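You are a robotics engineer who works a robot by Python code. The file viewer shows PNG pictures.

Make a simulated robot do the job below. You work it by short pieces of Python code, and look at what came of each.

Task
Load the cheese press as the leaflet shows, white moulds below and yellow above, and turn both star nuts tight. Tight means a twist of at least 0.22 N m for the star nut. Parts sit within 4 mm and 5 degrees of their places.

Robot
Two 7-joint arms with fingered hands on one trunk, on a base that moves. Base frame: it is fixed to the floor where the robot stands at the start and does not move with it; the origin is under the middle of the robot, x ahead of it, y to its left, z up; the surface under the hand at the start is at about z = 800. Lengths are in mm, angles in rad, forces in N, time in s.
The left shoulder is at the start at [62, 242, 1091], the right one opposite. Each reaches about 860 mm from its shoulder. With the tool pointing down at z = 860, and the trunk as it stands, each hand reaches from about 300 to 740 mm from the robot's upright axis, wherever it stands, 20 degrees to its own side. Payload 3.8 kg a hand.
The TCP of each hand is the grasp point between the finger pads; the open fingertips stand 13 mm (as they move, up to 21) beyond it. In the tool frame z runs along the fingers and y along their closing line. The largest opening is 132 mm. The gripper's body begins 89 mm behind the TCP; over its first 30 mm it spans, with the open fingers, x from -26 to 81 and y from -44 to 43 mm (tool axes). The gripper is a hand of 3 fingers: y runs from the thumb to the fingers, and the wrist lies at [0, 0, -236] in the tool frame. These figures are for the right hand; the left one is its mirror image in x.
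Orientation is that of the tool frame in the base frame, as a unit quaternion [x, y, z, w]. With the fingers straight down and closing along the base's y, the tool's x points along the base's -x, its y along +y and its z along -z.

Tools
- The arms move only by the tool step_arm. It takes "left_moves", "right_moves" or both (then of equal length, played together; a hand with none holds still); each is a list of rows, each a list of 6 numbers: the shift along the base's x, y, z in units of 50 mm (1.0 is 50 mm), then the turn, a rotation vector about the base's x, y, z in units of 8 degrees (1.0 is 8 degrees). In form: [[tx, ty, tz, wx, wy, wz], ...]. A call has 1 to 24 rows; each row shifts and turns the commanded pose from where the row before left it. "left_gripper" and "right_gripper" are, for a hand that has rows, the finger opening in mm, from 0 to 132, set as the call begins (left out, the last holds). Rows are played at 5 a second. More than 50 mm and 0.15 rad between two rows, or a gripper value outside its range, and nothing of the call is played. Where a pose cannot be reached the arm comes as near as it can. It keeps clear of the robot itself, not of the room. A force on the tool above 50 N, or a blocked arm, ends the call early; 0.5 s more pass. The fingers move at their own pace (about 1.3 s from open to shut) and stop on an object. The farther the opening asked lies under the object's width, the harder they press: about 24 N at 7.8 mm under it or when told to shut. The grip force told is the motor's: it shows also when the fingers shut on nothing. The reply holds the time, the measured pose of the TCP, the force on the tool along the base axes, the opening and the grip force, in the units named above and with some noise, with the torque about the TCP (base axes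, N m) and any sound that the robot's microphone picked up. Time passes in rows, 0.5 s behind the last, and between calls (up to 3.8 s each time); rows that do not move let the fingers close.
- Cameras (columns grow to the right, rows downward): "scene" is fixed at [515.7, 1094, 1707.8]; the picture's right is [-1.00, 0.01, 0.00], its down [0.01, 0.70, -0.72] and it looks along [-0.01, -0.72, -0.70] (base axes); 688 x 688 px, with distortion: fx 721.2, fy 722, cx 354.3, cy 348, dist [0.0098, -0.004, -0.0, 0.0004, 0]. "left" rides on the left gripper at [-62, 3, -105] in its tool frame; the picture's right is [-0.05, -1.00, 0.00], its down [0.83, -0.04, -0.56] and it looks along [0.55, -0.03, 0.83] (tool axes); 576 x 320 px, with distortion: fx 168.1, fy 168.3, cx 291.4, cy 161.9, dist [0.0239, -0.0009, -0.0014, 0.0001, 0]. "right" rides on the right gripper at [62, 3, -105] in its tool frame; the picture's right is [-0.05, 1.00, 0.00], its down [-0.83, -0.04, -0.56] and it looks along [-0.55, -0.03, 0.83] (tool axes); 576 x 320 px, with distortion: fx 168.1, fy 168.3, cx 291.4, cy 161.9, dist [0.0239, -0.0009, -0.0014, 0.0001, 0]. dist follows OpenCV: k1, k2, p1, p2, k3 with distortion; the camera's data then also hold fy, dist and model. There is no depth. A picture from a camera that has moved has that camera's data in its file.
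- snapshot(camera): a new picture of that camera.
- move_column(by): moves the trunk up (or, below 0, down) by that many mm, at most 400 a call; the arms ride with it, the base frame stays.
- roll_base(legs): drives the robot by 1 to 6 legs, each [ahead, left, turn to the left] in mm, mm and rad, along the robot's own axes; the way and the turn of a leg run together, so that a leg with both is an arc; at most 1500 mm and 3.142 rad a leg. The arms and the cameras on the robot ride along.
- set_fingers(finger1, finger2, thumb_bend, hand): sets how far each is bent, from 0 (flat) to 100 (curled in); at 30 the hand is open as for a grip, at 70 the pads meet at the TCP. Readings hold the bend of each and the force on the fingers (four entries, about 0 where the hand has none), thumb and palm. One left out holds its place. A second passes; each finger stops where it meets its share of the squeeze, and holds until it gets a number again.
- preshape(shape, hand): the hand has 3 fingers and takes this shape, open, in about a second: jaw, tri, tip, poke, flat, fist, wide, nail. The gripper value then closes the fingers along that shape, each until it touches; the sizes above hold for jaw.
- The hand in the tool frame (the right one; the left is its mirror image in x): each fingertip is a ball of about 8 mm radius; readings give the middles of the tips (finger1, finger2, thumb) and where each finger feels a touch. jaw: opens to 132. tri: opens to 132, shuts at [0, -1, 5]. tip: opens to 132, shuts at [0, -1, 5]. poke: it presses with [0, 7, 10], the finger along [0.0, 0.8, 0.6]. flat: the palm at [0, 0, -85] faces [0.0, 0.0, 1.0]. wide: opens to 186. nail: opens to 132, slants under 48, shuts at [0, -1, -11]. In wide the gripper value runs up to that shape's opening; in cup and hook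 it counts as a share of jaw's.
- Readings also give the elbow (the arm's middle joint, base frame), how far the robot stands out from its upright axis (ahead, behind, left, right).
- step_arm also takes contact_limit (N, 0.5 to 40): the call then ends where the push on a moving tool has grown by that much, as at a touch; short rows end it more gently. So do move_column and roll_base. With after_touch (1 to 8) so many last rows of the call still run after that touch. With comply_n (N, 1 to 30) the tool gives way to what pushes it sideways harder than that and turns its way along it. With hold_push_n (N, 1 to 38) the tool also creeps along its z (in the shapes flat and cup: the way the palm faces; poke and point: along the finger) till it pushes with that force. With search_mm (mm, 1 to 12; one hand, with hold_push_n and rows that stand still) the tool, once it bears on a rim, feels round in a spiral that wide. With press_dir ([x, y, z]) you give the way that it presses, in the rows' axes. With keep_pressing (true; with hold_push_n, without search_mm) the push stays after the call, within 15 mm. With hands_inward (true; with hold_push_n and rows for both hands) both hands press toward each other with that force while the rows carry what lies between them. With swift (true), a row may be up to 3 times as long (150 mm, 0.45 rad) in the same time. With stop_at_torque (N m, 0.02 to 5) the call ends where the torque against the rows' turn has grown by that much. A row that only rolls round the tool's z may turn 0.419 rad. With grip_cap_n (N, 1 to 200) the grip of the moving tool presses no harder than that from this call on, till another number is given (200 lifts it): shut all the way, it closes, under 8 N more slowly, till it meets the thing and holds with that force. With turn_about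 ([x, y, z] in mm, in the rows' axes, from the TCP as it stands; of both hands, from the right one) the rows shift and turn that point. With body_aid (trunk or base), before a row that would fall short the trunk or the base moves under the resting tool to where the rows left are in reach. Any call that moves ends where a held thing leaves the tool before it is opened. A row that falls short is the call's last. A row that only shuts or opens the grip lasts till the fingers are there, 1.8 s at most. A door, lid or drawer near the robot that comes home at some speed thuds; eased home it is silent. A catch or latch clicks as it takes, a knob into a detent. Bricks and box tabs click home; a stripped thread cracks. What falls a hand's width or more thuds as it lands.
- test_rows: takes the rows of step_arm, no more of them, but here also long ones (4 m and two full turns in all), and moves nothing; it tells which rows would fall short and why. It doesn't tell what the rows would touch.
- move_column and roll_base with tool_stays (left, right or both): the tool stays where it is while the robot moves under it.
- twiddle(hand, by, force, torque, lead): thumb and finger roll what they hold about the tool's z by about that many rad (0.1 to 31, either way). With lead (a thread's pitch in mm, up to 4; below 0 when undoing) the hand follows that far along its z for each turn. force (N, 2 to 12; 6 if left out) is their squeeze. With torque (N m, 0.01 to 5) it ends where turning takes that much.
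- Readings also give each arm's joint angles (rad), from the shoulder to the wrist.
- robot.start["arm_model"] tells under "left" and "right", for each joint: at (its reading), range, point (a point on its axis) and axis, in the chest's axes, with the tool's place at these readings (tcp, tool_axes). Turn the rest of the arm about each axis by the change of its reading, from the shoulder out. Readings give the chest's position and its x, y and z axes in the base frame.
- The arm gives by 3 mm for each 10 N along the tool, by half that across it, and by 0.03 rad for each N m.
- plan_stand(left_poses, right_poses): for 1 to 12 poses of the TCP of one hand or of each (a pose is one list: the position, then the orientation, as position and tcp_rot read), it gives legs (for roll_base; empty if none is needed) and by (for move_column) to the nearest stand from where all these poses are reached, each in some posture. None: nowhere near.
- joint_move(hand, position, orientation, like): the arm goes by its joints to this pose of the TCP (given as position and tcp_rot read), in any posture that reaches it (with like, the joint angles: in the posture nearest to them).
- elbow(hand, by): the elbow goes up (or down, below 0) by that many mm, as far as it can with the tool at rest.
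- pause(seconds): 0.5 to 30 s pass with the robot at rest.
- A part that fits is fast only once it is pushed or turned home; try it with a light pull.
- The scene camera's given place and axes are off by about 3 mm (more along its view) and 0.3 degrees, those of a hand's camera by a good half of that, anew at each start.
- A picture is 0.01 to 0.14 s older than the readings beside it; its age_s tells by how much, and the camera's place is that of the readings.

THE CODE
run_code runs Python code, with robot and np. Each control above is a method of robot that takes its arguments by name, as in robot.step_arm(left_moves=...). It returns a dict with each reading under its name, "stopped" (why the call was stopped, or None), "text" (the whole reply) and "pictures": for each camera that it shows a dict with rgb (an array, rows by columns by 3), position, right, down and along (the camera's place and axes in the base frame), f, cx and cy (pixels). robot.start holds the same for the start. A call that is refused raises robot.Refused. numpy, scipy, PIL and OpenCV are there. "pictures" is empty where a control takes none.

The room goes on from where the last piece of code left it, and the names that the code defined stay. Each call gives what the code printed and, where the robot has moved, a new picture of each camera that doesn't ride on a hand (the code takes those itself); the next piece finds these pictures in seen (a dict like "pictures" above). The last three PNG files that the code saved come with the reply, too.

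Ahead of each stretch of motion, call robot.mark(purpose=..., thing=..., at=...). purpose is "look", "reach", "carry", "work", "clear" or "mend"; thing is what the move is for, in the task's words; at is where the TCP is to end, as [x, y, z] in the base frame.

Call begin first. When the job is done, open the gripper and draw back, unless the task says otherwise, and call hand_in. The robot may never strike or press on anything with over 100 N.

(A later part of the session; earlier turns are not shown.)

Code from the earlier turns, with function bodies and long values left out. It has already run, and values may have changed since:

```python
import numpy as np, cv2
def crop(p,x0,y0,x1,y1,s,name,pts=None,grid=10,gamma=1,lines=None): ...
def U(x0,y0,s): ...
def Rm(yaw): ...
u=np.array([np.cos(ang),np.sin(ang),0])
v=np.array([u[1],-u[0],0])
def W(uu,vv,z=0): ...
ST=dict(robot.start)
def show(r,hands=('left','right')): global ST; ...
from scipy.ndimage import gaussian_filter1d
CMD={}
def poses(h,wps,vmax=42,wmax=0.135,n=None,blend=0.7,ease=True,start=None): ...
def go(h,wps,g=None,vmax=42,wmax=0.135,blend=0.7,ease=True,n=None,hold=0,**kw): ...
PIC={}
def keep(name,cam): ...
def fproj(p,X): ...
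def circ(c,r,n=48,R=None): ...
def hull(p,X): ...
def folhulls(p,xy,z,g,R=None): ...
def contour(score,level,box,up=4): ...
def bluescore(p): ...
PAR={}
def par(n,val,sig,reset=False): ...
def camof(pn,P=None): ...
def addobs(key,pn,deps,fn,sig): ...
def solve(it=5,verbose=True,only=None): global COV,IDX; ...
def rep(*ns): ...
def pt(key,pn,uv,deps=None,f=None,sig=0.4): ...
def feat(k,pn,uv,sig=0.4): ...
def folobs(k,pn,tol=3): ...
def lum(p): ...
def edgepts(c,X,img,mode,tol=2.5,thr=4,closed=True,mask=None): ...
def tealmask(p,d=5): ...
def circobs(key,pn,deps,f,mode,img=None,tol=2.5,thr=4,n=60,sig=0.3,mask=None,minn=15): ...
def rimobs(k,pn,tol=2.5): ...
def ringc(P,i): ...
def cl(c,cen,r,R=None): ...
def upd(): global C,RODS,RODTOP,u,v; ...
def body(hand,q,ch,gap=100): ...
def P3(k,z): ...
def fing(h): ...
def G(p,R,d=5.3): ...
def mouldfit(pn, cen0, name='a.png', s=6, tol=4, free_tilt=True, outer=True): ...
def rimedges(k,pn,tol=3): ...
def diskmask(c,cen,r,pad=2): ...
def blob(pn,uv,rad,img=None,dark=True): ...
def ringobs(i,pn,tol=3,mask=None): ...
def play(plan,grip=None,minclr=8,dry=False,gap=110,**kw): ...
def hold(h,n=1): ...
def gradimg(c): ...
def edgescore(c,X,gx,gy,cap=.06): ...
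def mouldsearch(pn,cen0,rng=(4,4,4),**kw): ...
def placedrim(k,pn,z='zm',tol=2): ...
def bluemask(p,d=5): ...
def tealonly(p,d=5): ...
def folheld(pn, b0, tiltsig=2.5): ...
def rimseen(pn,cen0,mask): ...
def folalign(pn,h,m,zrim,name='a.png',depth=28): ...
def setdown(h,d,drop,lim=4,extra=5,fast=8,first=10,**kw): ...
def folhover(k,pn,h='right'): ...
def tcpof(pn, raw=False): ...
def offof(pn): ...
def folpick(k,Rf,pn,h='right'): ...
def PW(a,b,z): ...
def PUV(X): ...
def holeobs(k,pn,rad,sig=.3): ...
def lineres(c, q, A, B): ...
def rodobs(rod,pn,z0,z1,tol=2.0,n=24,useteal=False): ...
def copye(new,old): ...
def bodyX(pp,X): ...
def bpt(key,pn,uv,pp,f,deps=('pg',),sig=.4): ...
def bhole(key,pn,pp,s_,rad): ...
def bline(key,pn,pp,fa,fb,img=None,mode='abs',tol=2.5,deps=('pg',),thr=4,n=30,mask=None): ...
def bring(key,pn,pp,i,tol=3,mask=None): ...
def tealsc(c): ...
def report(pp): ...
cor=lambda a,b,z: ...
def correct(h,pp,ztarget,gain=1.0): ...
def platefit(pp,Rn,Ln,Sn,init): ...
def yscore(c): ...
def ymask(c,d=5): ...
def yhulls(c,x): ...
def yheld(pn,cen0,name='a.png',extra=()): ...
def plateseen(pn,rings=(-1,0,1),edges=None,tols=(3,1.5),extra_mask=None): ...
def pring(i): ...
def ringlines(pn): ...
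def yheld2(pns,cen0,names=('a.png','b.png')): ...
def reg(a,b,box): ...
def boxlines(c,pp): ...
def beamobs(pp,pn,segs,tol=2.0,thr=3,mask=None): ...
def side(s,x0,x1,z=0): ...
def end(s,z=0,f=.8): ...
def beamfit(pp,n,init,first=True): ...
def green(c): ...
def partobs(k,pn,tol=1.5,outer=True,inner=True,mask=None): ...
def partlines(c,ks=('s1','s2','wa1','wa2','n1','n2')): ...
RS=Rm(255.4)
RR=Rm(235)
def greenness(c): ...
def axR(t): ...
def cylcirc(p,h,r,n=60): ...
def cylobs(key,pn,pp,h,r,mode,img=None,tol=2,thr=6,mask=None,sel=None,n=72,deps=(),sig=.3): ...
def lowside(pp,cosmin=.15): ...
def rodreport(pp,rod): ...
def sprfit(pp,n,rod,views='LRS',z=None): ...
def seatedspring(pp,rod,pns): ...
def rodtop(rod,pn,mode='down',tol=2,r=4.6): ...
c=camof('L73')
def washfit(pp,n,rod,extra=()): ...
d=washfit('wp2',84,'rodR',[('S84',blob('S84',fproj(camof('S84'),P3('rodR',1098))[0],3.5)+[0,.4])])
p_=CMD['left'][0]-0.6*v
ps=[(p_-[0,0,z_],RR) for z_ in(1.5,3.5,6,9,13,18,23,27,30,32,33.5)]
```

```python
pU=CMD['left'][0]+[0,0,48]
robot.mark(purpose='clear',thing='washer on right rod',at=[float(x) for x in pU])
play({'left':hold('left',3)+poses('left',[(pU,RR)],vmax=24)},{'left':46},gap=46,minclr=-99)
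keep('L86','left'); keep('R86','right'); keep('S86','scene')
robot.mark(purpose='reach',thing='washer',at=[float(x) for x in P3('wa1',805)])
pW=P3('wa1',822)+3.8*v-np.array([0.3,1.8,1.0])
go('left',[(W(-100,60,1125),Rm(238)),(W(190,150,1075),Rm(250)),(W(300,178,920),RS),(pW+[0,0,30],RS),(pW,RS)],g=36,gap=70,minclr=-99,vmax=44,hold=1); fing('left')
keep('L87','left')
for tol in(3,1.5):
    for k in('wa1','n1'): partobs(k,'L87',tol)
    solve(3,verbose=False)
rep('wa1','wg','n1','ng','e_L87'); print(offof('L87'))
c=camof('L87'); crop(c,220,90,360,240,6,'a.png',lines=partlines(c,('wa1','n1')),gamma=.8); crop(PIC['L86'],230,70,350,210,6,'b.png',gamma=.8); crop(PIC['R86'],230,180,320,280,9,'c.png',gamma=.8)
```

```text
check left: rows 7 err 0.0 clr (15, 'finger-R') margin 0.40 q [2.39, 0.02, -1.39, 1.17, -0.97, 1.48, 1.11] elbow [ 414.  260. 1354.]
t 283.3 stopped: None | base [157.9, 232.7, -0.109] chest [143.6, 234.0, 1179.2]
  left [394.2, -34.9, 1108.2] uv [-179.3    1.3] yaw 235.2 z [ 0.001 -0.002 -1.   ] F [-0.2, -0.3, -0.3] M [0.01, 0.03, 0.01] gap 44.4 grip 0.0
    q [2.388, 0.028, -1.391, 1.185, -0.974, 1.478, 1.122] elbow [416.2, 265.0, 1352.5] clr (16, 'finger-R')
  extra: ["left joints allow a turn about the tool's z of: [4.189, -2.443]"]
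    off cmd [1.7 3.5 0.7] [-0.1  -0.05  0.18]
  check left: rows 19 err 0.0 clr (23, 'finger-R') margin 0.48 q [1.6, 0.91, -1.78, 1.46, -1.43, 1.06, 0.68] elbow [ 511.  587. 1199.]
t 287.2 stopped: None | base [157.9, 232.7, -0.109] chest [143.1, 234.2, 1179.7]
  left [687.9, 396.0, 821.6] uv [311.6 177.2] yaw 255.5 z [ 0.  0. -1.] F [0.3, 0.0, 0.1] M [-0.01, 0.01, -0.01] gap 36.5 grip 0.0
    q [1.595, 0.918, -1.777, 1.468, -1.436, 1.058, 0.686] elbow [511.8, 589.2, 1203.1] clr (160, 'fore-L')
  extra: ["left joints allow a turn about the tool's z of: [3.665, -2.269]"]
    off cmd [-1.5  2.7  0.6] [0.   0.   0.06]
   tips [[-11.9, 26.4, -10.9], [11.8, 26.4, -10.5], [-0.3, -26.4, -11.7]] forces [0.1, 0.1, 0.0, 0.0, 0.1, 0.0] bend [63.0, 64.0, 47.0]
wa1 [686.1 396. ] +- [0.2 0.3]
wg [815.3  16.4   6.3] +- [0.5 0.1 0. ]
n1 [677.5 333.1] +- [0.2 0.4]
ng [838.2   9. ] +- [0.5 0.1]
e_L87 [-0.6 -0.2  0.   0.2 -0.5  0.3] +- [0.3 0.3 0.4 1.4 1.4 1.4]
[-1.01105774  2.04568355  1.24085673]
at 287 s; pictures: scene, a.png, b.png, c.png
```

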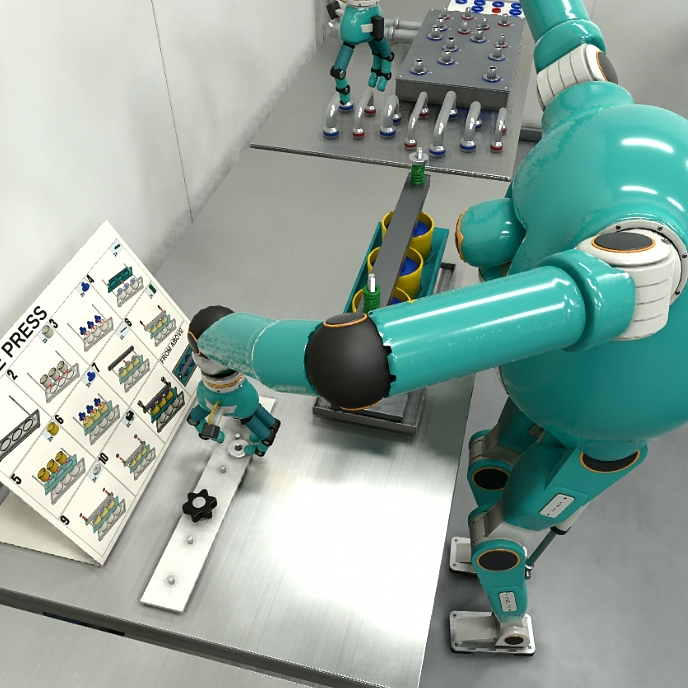

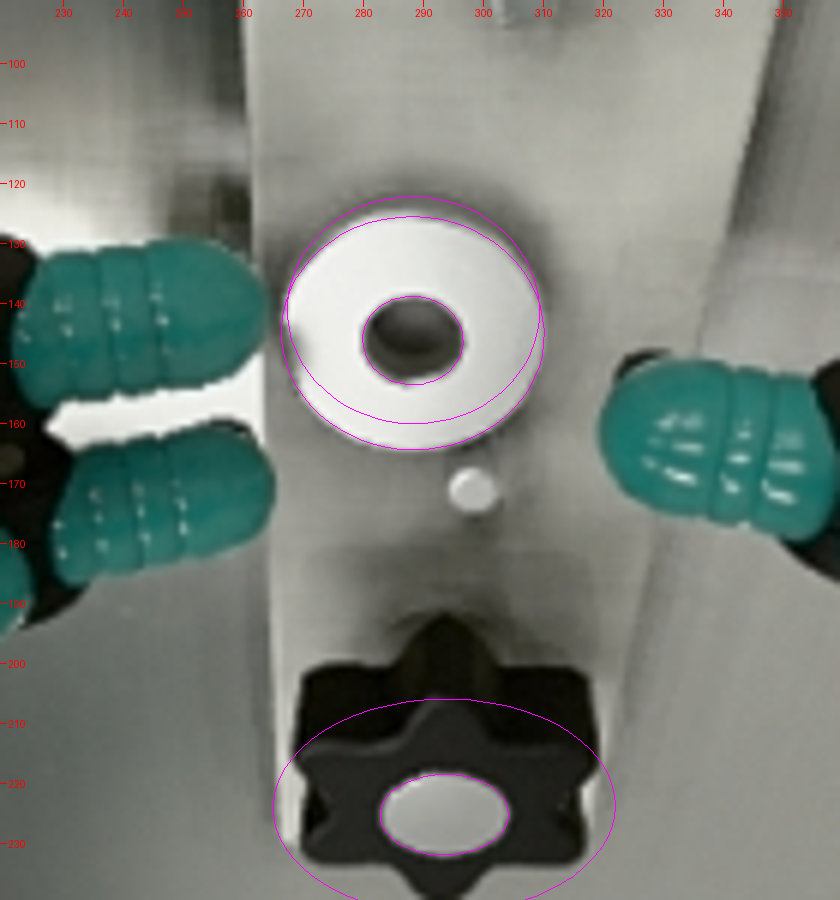

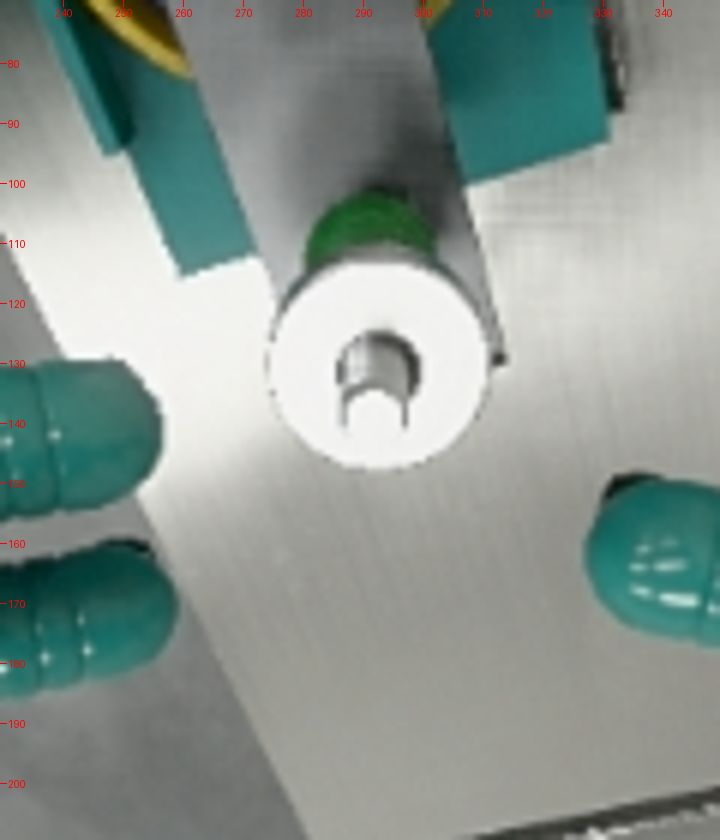

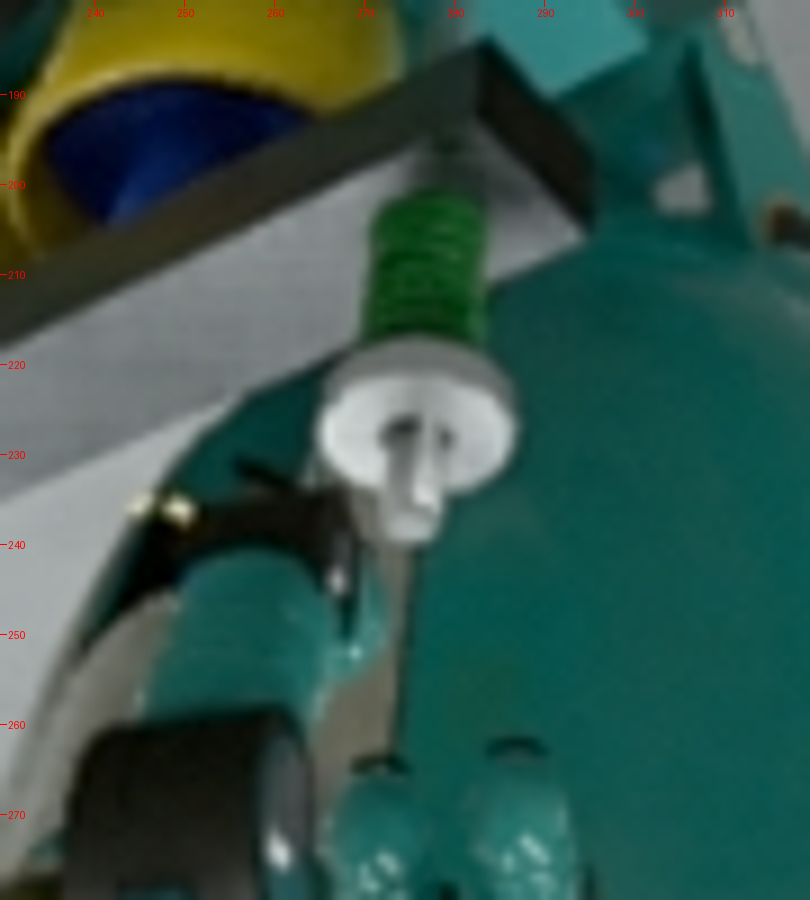

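```python
p_=CMD['left'][0]+1.2*v; p_[2]=806.5
r=go('left',[(p_,RS)],vmax=7,gap=36)
r=show(robot.step_arm(left_moves=[[0]*6]*5,hold_push_n=3),('left',)); fing('left'); print(r.get('left_touch'))
keep('L88','left'); c=camof('L88'); crop(c,220,90,360,230,6,'a.png',lines=partlines(c,('wa1',)),gamma=.8)
```

```text
check left: rows 4 err 0.0 clr (159, 'fore-L') margin 0.78 q [1.57, 0.89, -1.78, 1.43, -1.44, 1.04, 0.68] elbow [ 512.  583. 1190.]
t 288.3 stopped: None | base [157.9, 232.7, -0.109] chest [143.2, 234.1, 1179.6]
  left [691.7, 395.1, 807.0] uv [311.7 181.1] yaw 255.5 z [ 0.  0. -1.] F [-0.1, 0.4, 0.0] M [0.01, -0.01, -0.01] gap 36.5 grip 0.1
    q [1.571, 0.894, -1.778, 1.433, -1.445, 1.04, 0.677] elbow [513.6, 585.2, 1189.7] clr (160, 'fore-L')
  extra: ["left joints allow a turn about the tool's z of: [3.665, -2.269]"]
    off cmd [1.1 2.1 0.5] [0.   0.   0.06]
t 289.5 stopped: None | base [157.9, 232.7, -0.109] chest [142.6, 234.8, 1179.3]
  left [690.4, 396.3, 804.2] uv [312.6 179.6] yaw 255.5 z [ 0.  0. -1.] F [-0.5, 0.3, 2.7] M [0.01, 0.02, 0.02] gap 36.1 grip 0.1
    q [1.566, 0.89, -1.778, 1.428, -1.445, 1.038, 0.675] elbow [510.5, 585.6, 1189.1] clr (160, 'fore-L')
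  extra: ['left_mean force: [-0.34, 0.15, 1.94]', 'left_touch: [[-11.2, 20.2, -4.1], [10.4, 19.7, -2.6], -]', 'right_mean force: [-0.07, -0.1, -0.33]', "left joints allow a turn about the tool's z of: [3.665, -2.269]"]
   tips [[-11.9, 26.4, -10.9], [11.8, 26.4, -10.5], [-0.3, -26.4, -11.7]] forces [1.7, 1.2, 0.1, 0.1, 0.0, 0.0] bend [64.0, 64.0, 47.0]
[[-11.2, 20.2, -4.1], [10.4, 19.7, -2.6], None]
at 290 s; pictures: scene, a.png
```

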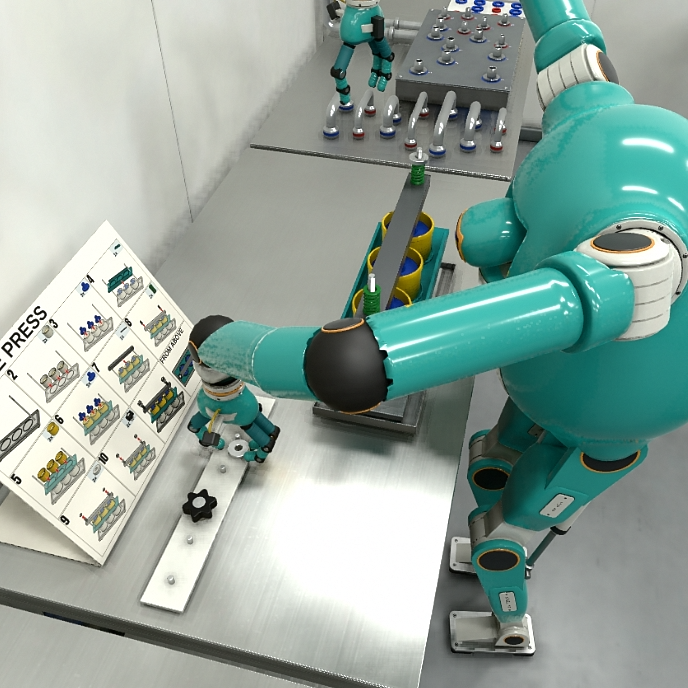

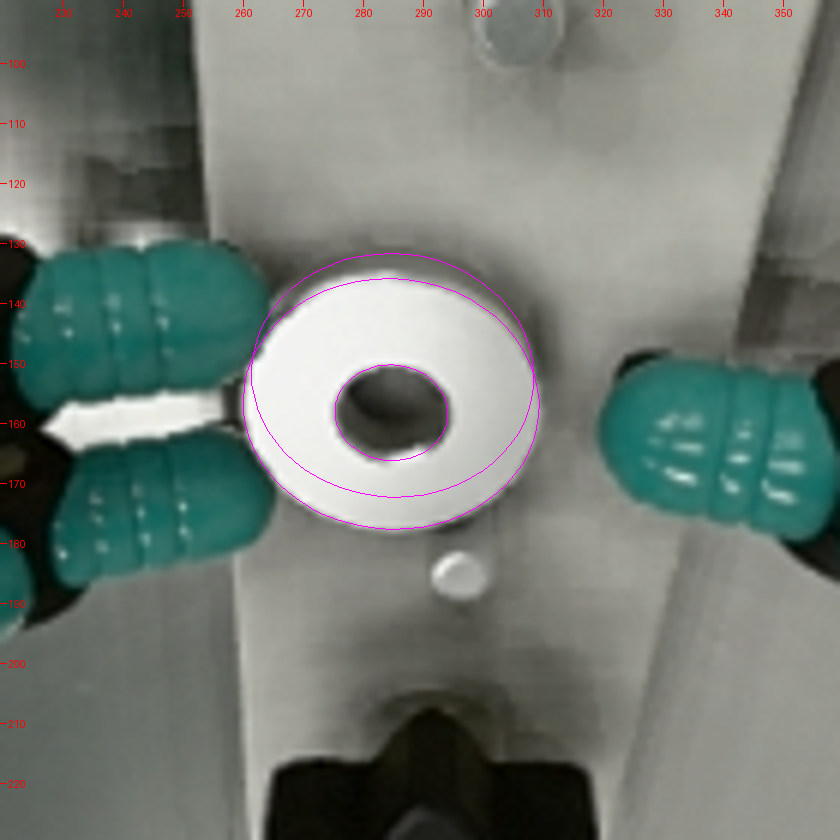

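```python
r=show(robot.step_arm(left_moves=[[0]*6]*5,left_gripper=0,grip_cap_n=5,hold_push_n=3),('left',)); fing('left'); print(r.get('left_touch'))
keep('L89','left'); crop(PIC['L89'],220,90,360,230,6,'a.png',gamma=.8)
assert 23<r['left_finger_gap']<29
CMD['left']=(np.r_[CMD['left'][0][:2],802.5],CMD['left'][1])
robot.mark(purpose='carry',thing='washer',at=[float(x) for x in P3('rodL',1058)])
r=go('left',[(CMD['left'][0]+[0,0,32],RS)],vmax=8,gap=30); fing('left'); print(r.get('left_touch'))
keep('L90','left'); crop(PIC['L90'],220,90,360,230,6,'b.png',gamma=.8)
```

```text
t 290.8 stopped: None | base [157.9, 232.7, -0.109] chest [142.8, 234.8, 1179.2]
  left [690.4, 396.3, 804.0] uv [312.6 179.6] yaw 255.5 z [ 0.003 -0.    -1.   ] F [0.5, 0.1, 1.8] M [0.05, 0.02, 0.0] gap 27.0 grip 4.8
    q [1.567, 0.89, -1.78, 1.431, -1.447, 1.037, 0.677] elbow [510.5, 585.6, 1189.1] clr (159, 'fore-L')
  extra: ['left_mean force: [-0.56, 0.28, 2.55]', 'left_touch: [[-10.7, 16.0, -7.1], [8.9, 14.8, -10.9], [-0.2, -16.6, -10.9]]', 'right_mean force: [0.04, 0.17, -0.05]', "left joints allow a turn about the tool's z of: [3.665, -2.269]"]
   tips [[-12.4, 20.4, -10.7], [12.4, 20.1, -10.3], [0.2, -22.6, -12.1]] forces [3.9, 1.5, 0.0, 0.1, 3.8, 0.0] bend [68.0, 68.0, 50.0]
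[[-10.7, 16.0, -7.1], [8.9, 14.8, -10.9], [-0.2, -16.6, -10.9]]
  check left: rows 6 err 0.0 clr (159, 'fore-L') margin 0.79 q [1.62, 0.92, -1.77, 1.47, -1.42, 1.09, 0.68] elbow [ 510.  589. 1206.]
t 292.3 stopped: None | base [157.9, 232.7, -0.109] chest [143.1, 234.9, 1179.3]
  left [692.3, 395.1, 835.3] uv [311.9 181.7] yaw 255.5 z [ 0.003 -0.    -1.   ] F [0.4, -1.3, -1.4] M [-0.02, 0.01, -0.01] gap 25.5 grip 5.3
    q [1.613, 0.93, -1.761, 1.475, -1.426, 1.084, 0.681] elbow [506.7, 593.2, 1207.1] clr (162, 'fore-L')
  extra: ['left_touch: [[-9.3, 14.5, -10.9], [8.8, 15.3, -9.7], [0.5, -16.1, -10.5]]', "left joints allow a turn about the tool's z of: [3.665, -2.618]"]
    off cmd [1.7 2.1 0.8] [-0.02 -0.16  0.06]
   tips [[-12.4, 20.4, -10.7], [12.4, 20.1, -10.3], [0.2, -22.6, -12.1]] forces [2.0, 1.8, 0.0, 0.0, 3.7, 0.1] bend [68.0, 68.0, 50.0]
[[-9.3, 14.5, -10.9], [8.8, 15.3, -9.7], [0.5, -16.1, -10.5]]
at 292 s; pictures: scene, a.png, b.png
```

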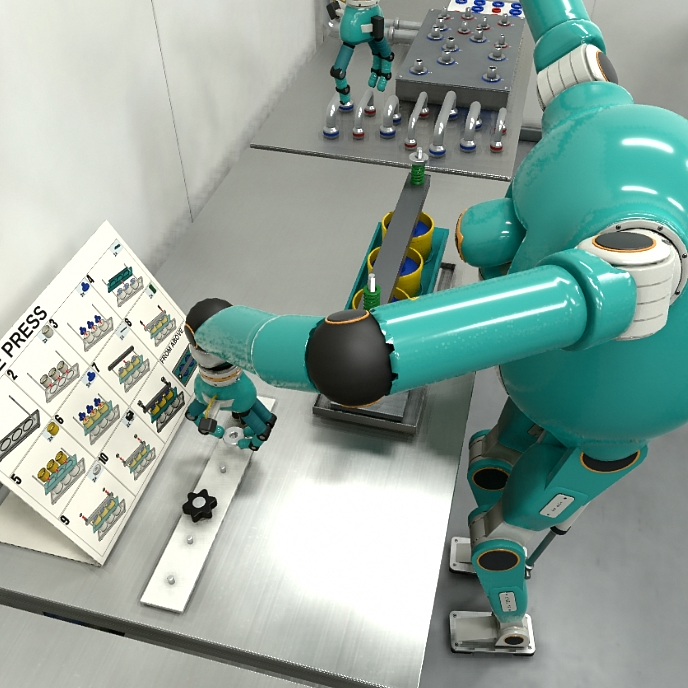

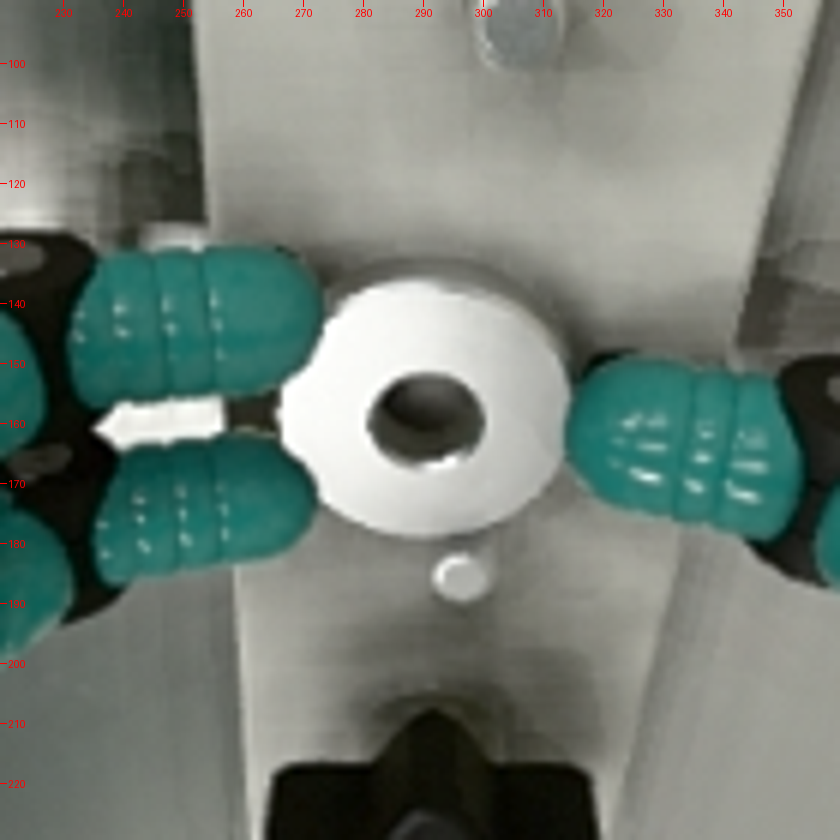

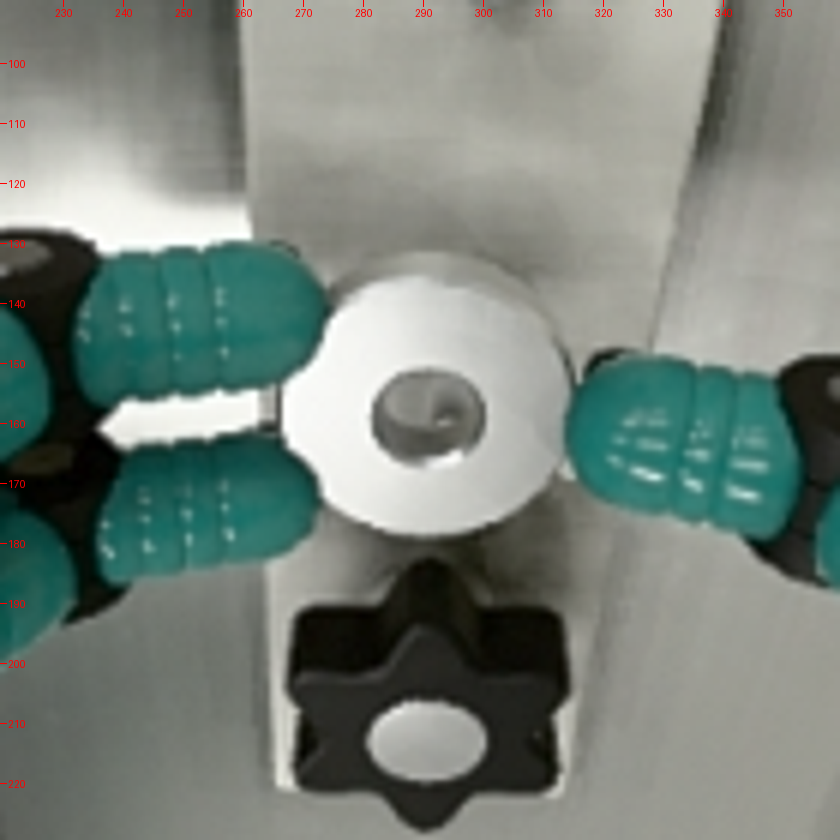

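```python
ty=RS.apply([0,1,0]); pH=P3('rodL',1090)-1.0*ty-np.array([0.4,1.2,0])
go('left',[(W(305,172,950),RS),(W(262,105,1090),RS),(W(195,15,1125),RS),(pH+[0,0,22],RS),(pH,RS)],gap=30,minclr=-99,vmax=38,blend=.6,hold=1); fing('left')
keep('L91','left'); keep('S91','scene')
rodobs('rodL','S87',1066,1084); rodobs('rodL','S86',1066,1084)
seatedspring('spL','rodL',[('S86',0),('S87',0),('L91',0),('S91',0)])
d=washfit('wp3',91,'rodL'); crop(PIC['S91'],335,240,415,335,9,'b.png')
```

```text
check left: rows 14 err 0.0 clr (5, 'finger-L') margin 0.32 q [2.17, 1.13, -1.55, 2.19, -1.07, 1.39, 1.29] elbow [ 449.  606. 1367.]
t 295.3 stopped: None | base [157.9, 232.8, -0.109] chest [142.8, 235.0, 1179.4]
  left [483.5, 312.6, 1091.7] uv [179.5   0.4] yaw 255.5 z [ 0.003 -0.    -1.   ] F [0.1, -0.2, -1.0] M [0.0, 0.01, -0.01] gap 25.6 grip 4.4
    q [2.173, 1.134, -1.543, 2.196, -1.066, 1.389, 1.288] elbow [451.3, 609.1, 1366.4] clr (5, 'finger-L')
  extra: ['left_touch: [[-7.8, 14.4, -7.7], [8.9, 14.0, -10.8], [2.0, -15.7, -9.9]]', "left joints allow a turn about the tool's z of: [4.538, -2.269]"]
    off cmd [-0.2  1.2  1.7] [-0.02 -0.16  0.06]
   tips [[-12.4, 20.4, -10.7], [12.4, 20.1, -10.3], [0.2, -22.6, -12.1]] forces [2.4, 1.6, 0.0, 0.0, 3.6, 0.1] bend [68.0, 68.0, 50.0]
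Traceback (most recent call last):
  File "code138", line 4, in <module>
    rodobs('rodL','S87',1066,1084); rodobs('rodL','S86',1066,1084)
    ~~~~~~^^^^^^^^^^^^^^^^^^^^^^^^
  File "code56", line 8, in rodobs
    c=camof(pn); X=np.c_[np.tile(PAR[rod],(n,1)),np.linspace(z0,z1,n)]; uv=fproj(c,X); t=np.gradient(uv,axis=0); t/=np.linalg.norm(t,axis=1)[:,None]; nn=np.c_[t[:,1],-t[:,0]]
  File "code20", line 8, in camof
    P=PAR if P is None else P; p=PIC[pn]
                                 ~~~^^^^
KeyError: 'S87'
at 295 s; pictures: scene
```

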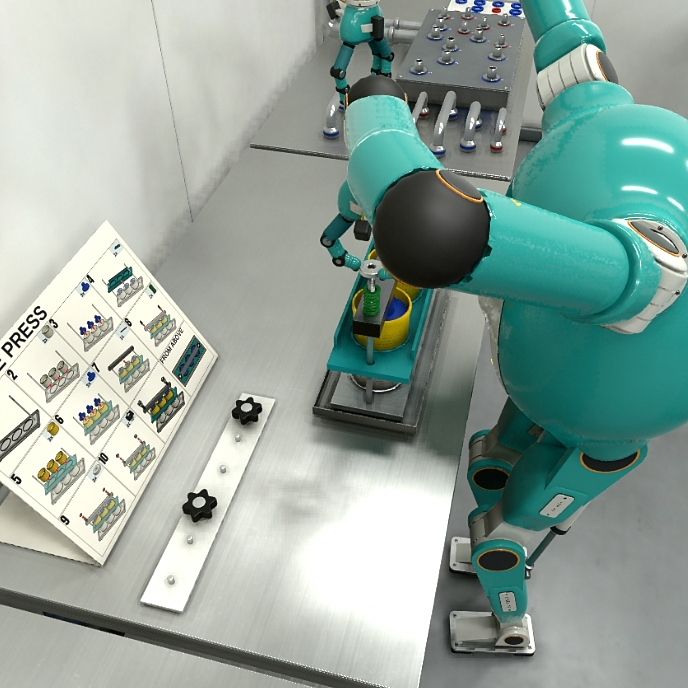

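```python
rodobs('rodL','S86',1066,1084)
seatedspring('spL','rodL',[('S86',1),('S83',1),('L91',0),('S91',0)])
d=washfit('wp3',91,'rodL',[('S91',blob('S91',fproj(camof('S91'),P3('rodL',1102))[0],4.5)+[0,.4])])
```

```text
rodL S86 24 off -0.1 sd 0.13
bottom [ 482.7  312.9 1023. ] off u,v -0.04 -0.48 tilt deg u,v [-0.2  0.1]
spL [ 482.7  312.9 1023.     1.7   -3.5] +- [0.2 0.7 0.7 2.8 2.9]
bottom [ 483.5  313.  1094.7] off u,v 0.25 0.26 tilt deg u,v [0.2 0.3]
wp3 [ 483.5  313.  1094.7    5.8    2.8] +- [ 0.3  0.7  0.8 17.2 15. ]
at 295 s; pictures: a.png, b.png
```

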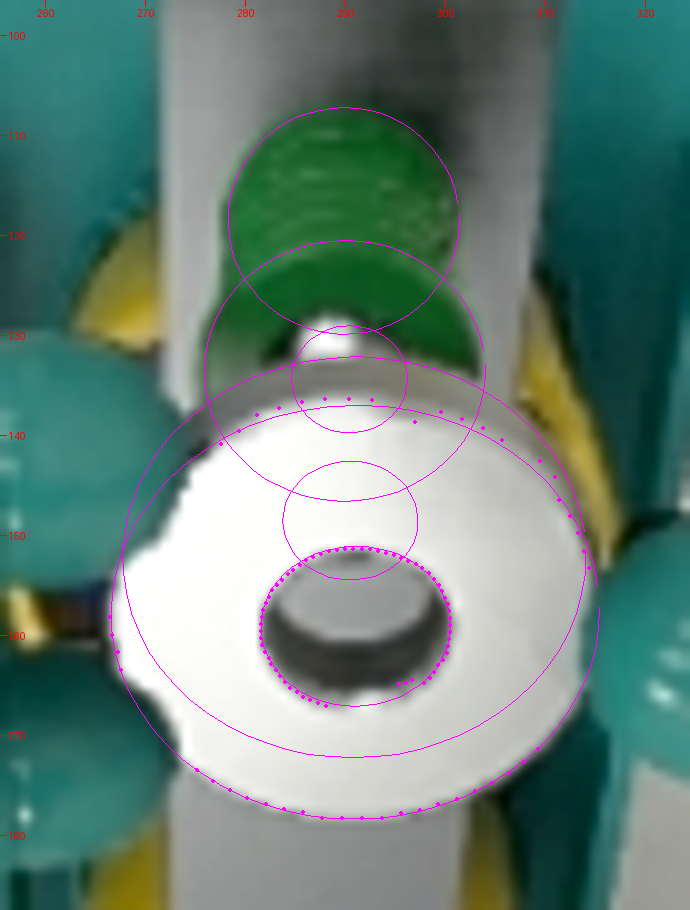

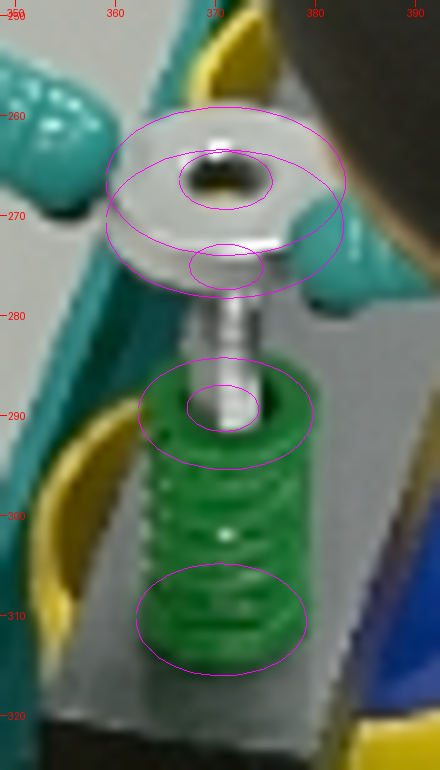

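```python
p_=CMD['left'][0]-0.3*v-0.2*u
ps=[(p_-[0,0,z_],RS) for z_ in(2.5,5.5,8,10.5,13.5,17.5,22,27,31,34,36,37.5)]
r=play({'left':ps},gap=30,minclr=-99,contact_limit=3); fing('left')
keep('L92','left'); keep('S92','scene')
crop(PIC['L92'],230,90,350,210,7,'a.png',gamma=.8); crop(PIC['S92'],335,240,415,335,9,'b.png')
```

```text
check left: rows 12 err 0.0 clr (8, 'finger-L') margin 0.28 q [2.11, 1.1, -1.59, 2.24, -1.16, 1.32, 1.33] elbow [ 460.  603. 1352.]
t 298.1 stopped: stopped in row 12 (left hand): the force on the tool changed by as much as was asked; the commanded pose now lies on the row's line, as far along as the tool got | base [157.9, 232.7, -0.109] chest [142.8, 234.9, 1179.4]
  left [483.6, 313.6, 1060.1] uv [180.5   0.2] yaw 255.5 z [ 0.003 -0.    -1.   ] F [-0.2, -0.7, 0.0] M [-0.01, 0.01, 0.01] gap 25.6 grip 5.2
    q [2.117, 1.122, -1.571, 2.236, -1.145, 1.335, 1.323] elbow [457.2, 607.8, 1354.7] clr (5, 'finger-L')
  extra: ['left_touch: [[-8.7, 14.4, -10.5], [8.8, 15.4, -10.9], [1.0, -15.7, -12.0]]', "left joints allow a turn about the tool's z of: [4.538, -2.269]", "stopped in row 12 (left hand): the force on the tool changed by as much as was asked; the commanded pose now lies on the row's line, as far along as the tool got"]
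    off cmd [0.2 2.4 0. ] [-0.02 -0.16  0.06]
   tips [[-11.7, 19.7, -11.9], [12.4, 20.1, -10.3], [0.2, -22.6, -12.1]] forces [2.9, 2.0, 0.0, 0.0, 4.1, 0.0] bend [69.0, 68.0, 50.0]
at 298 s; pictures: scene, a.png, b.png
```

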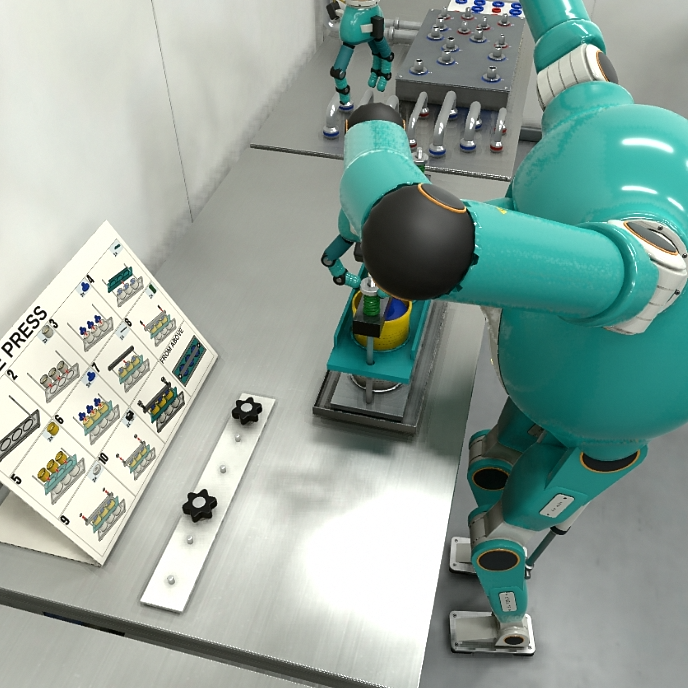

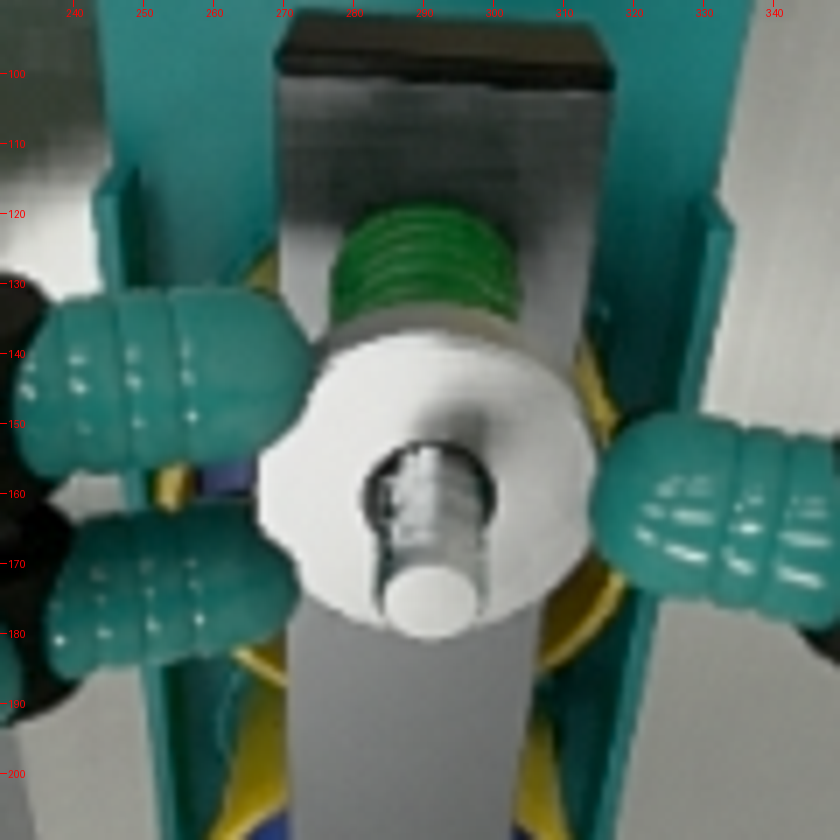

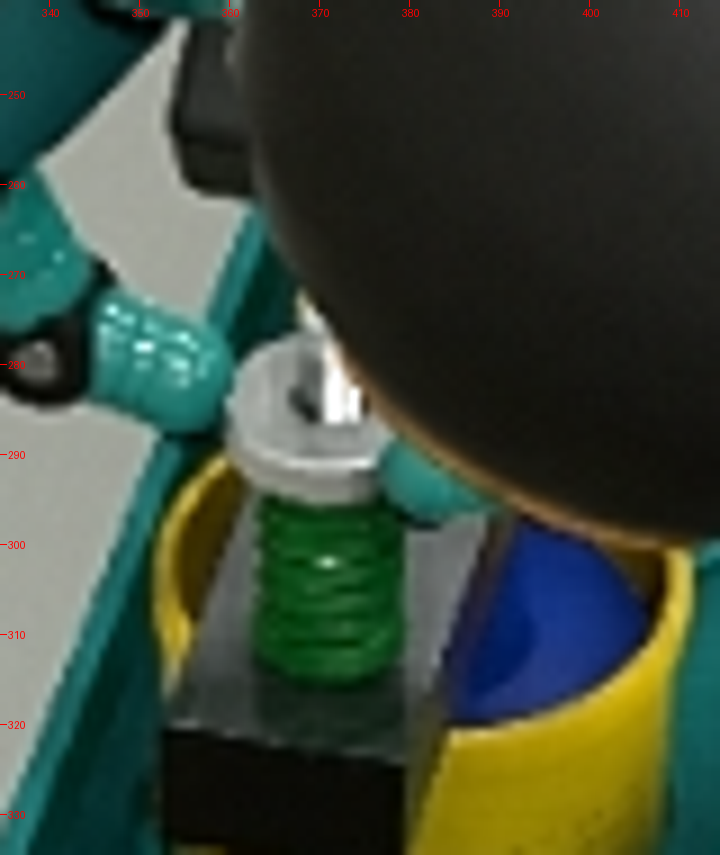

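```python
import cv2
from scipy.optimize import minimize
def starpts(cen,ph,r0,a,b,R=np.eye(3),n=96):
    t=np.linspace(0,2*np.pi,n,endpoint=False); r=r0+a*np.cos(6*t)+b*np.cos(12*t)
    return np.array(cen,float)+np.c_[r*np.cos(t+ph),r*np.sin(t+ph),0*t]@R.T
def starmask(c,cen,ph,g,box,s=4,R=np.eye(3)):
    x0,y0,x1,y1=box; M=np.zeros(((y1-y0)*s,(x1-x0)*s),np.uint8)
    A=fproj(c,starpts(cen,ph,*g[:3],R)); B=fproj(c,starpts(np.array(cen)-R@[0,0,g[3]],ph,*g[:3],R))
    f=lambda P:np.round((((P-[x0,y0]+.5)*s)-.5)*16).astype(np.int32)
    cv2.fillPoly(M,[f(A)],255,shift=4); cv2.fillPoly(M,[f(B)],255,shift=4)
    for i in range(len(A)): j=(i+1)%len(A); cv2.fillConvexPoly(M,f(np.array([A[i],A[j],B[j],B[i]])),255,shift=4)
    return cv2.resize(M,(x1-x0,y1-y0),interpolation=cv2.INTER_AREA)/255.
def darkimg(c,box,lo=60,hi=125):
    x0,y0,x1,y1=box; return np.clip((hi-lum(c)[y0:y1,x0:x1])/(hi-lo),0,1)
jobs=[]
for k,pn in(('n1','L90'),('n1','L87'),('n1','L79'),('n1','S67'),('n2','L74'),('n2','S67'),('n2','L68')):
    c=camof(pn); X=P3(k,PAR['ng'][0]); A=fproj(c,np.r_[circ(X,27),circ(X-[0,0,14],27)]); box=np.r_[A.min(0),A.max(0)+1].astype(int).tolist()
    capm=np.zeros((box[3]-box[1],box[2]-box[0]),np.uint8); cv2.fillPoly(capm,[np.round(fproj(c,circ(X,12))-box[:2]).astype(np.int32)],1)
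    jobs.append((k,pn,c,box,darkimg(c,box),1-capm))
def cost(x):
    return sum((((gaussian_filter1d(gaussian_filter1d(starmask(c,P3(k,PAR['ng'][0]),x[0] if k=='n1' else x[1],x[2:6],box),.6,0),.6,1)-D)*w)**2).mean() for k,pn,c,box,D,w in jobs)
x0=np.r_[np.radians(75.4),np.radians(75.4),19.5,3.7,0.3,13]
res=minimize(cost,x0,method='Nelder-Mead',options=dict(initial_simplex=np.vstack([x0,x0+np.diag([.05,.05,.7,.7,.4,1.5])]),maxfev=500,xatol=.005,fatol=1e-5))
print(np.degrees(res.x[:2]).round(1),res.x[2:].round(2),res.fun); NG=res.x[2:6]; NPH={'n1':res.x[0],'n2':res.x[1]}
def nutlines(c,cen,ph,R=np.eye(3),hub=(9,29)):
    L=[fproj(c,starpts(np.array(cen)-R@[0,0,h_],ph,*NG[:3],R)) for h_ in(0,NG[3])]
    return [np.r_[l,l[:1]] for l in L]+[cl(c,cen,9,R),cl(c,np.array(cen)-R@[0,0,hub[1]],hub[0],R)]
c=camof('L87'); crop(c,255,175,335,250,11,'a.png',lines=nutlines(c,P3('n1',PAR['ng'][0]),NPH['n1']),gamma=.5)
c=camof('L74'); crop(c,260,140,320,270,8,'b.png',lines=nutlines(c,P3('n2',PAR['ng'][0]),NPH['n2'])+nutlines(c,P3('n1',PAR['ng'][0]),NPH['n1']),gamma=.5)
crop(PIC['L78'],270,135,310,190,18,'c.png')
```

```text
[78.2 76.7] [18.63  3.84  1.35 26.91] 0.4323166667077794
at 298 s; pictures: a.png, b.png, c.png
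```

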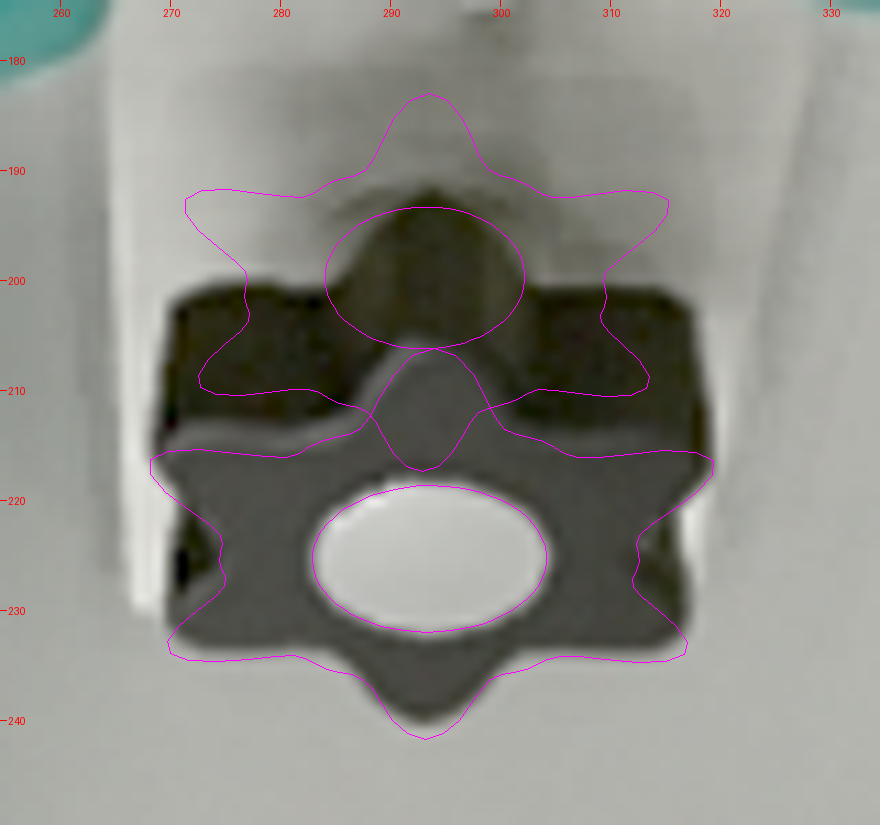

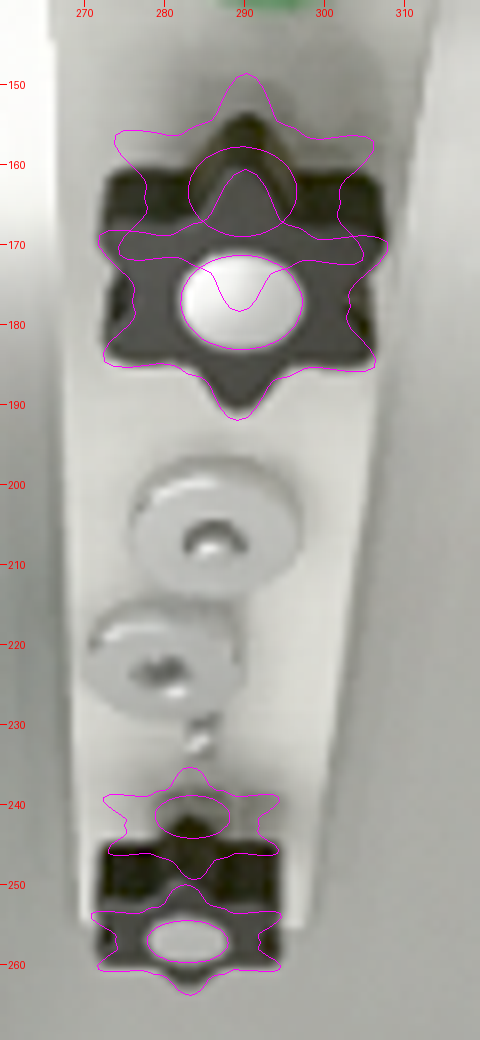

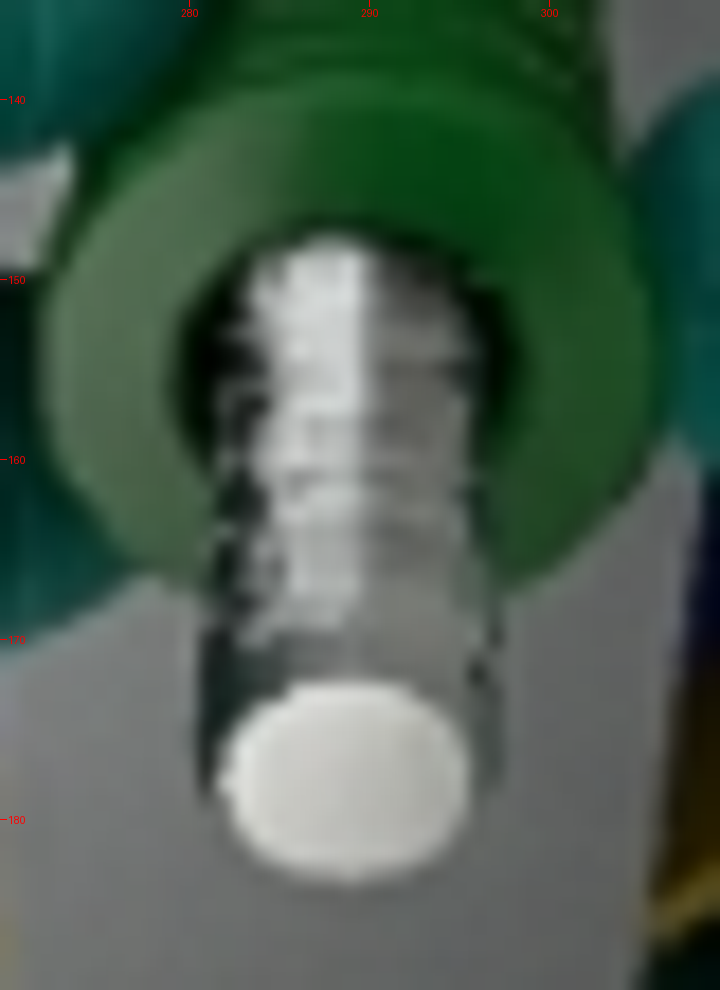

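```python
jobs=[(k,pn,c,box,darkimg(c,box,22,62 if pn[0]=='L' else 130),w) for k,pn,c,box,D,w in jobs]
x0=np.r_[np.radians(77),np.radians(76.5),19.5,3.5,0.3,14]
res=minimize(cost,x0,method='Nelder-Mead',options=dict(initial_simplex=np.vstack([x0,x0+np.diag([.05,.05,.7,.7,.4,1.5])]),maxfev=500,xatol=.005,fatol=1e-5))
print(np.degrees(res.x[:2]).round(1),res.x[2:].round(2),res.fun); NG=res.x[2:6]; NPH={'n1':res.x[0],'n2':res.x[1]}
c=camof('L87'); crop(c,255,175,335,250,11,'a.png',lines=nutlines(c,P3('n1',PAR['ng'][0]),NPH['n1']),gamma=.5)
c=camof('R68'); crop(c,70,150,160,225,11,'b.png',lines=nutlines(c,P3('n2',PAR['ng'][0]),NPH['n2'])+nutlines(c,P3('n1',PAR['ng'][0]),NPH['n1']),gamma=.7)
c=camof('S92'); crop(c,175,480,225,530,16,'c.png',lines=nutlines(c,P3('n2',PAR['ng'][0]),NPH['n2']),gamma=.7)
```

```text
[78.3 76.5] [18.19  4.54  0.32 17.51] 0.19106220435612167
at 298 s; pictures: a.png, b.png, c.png
```

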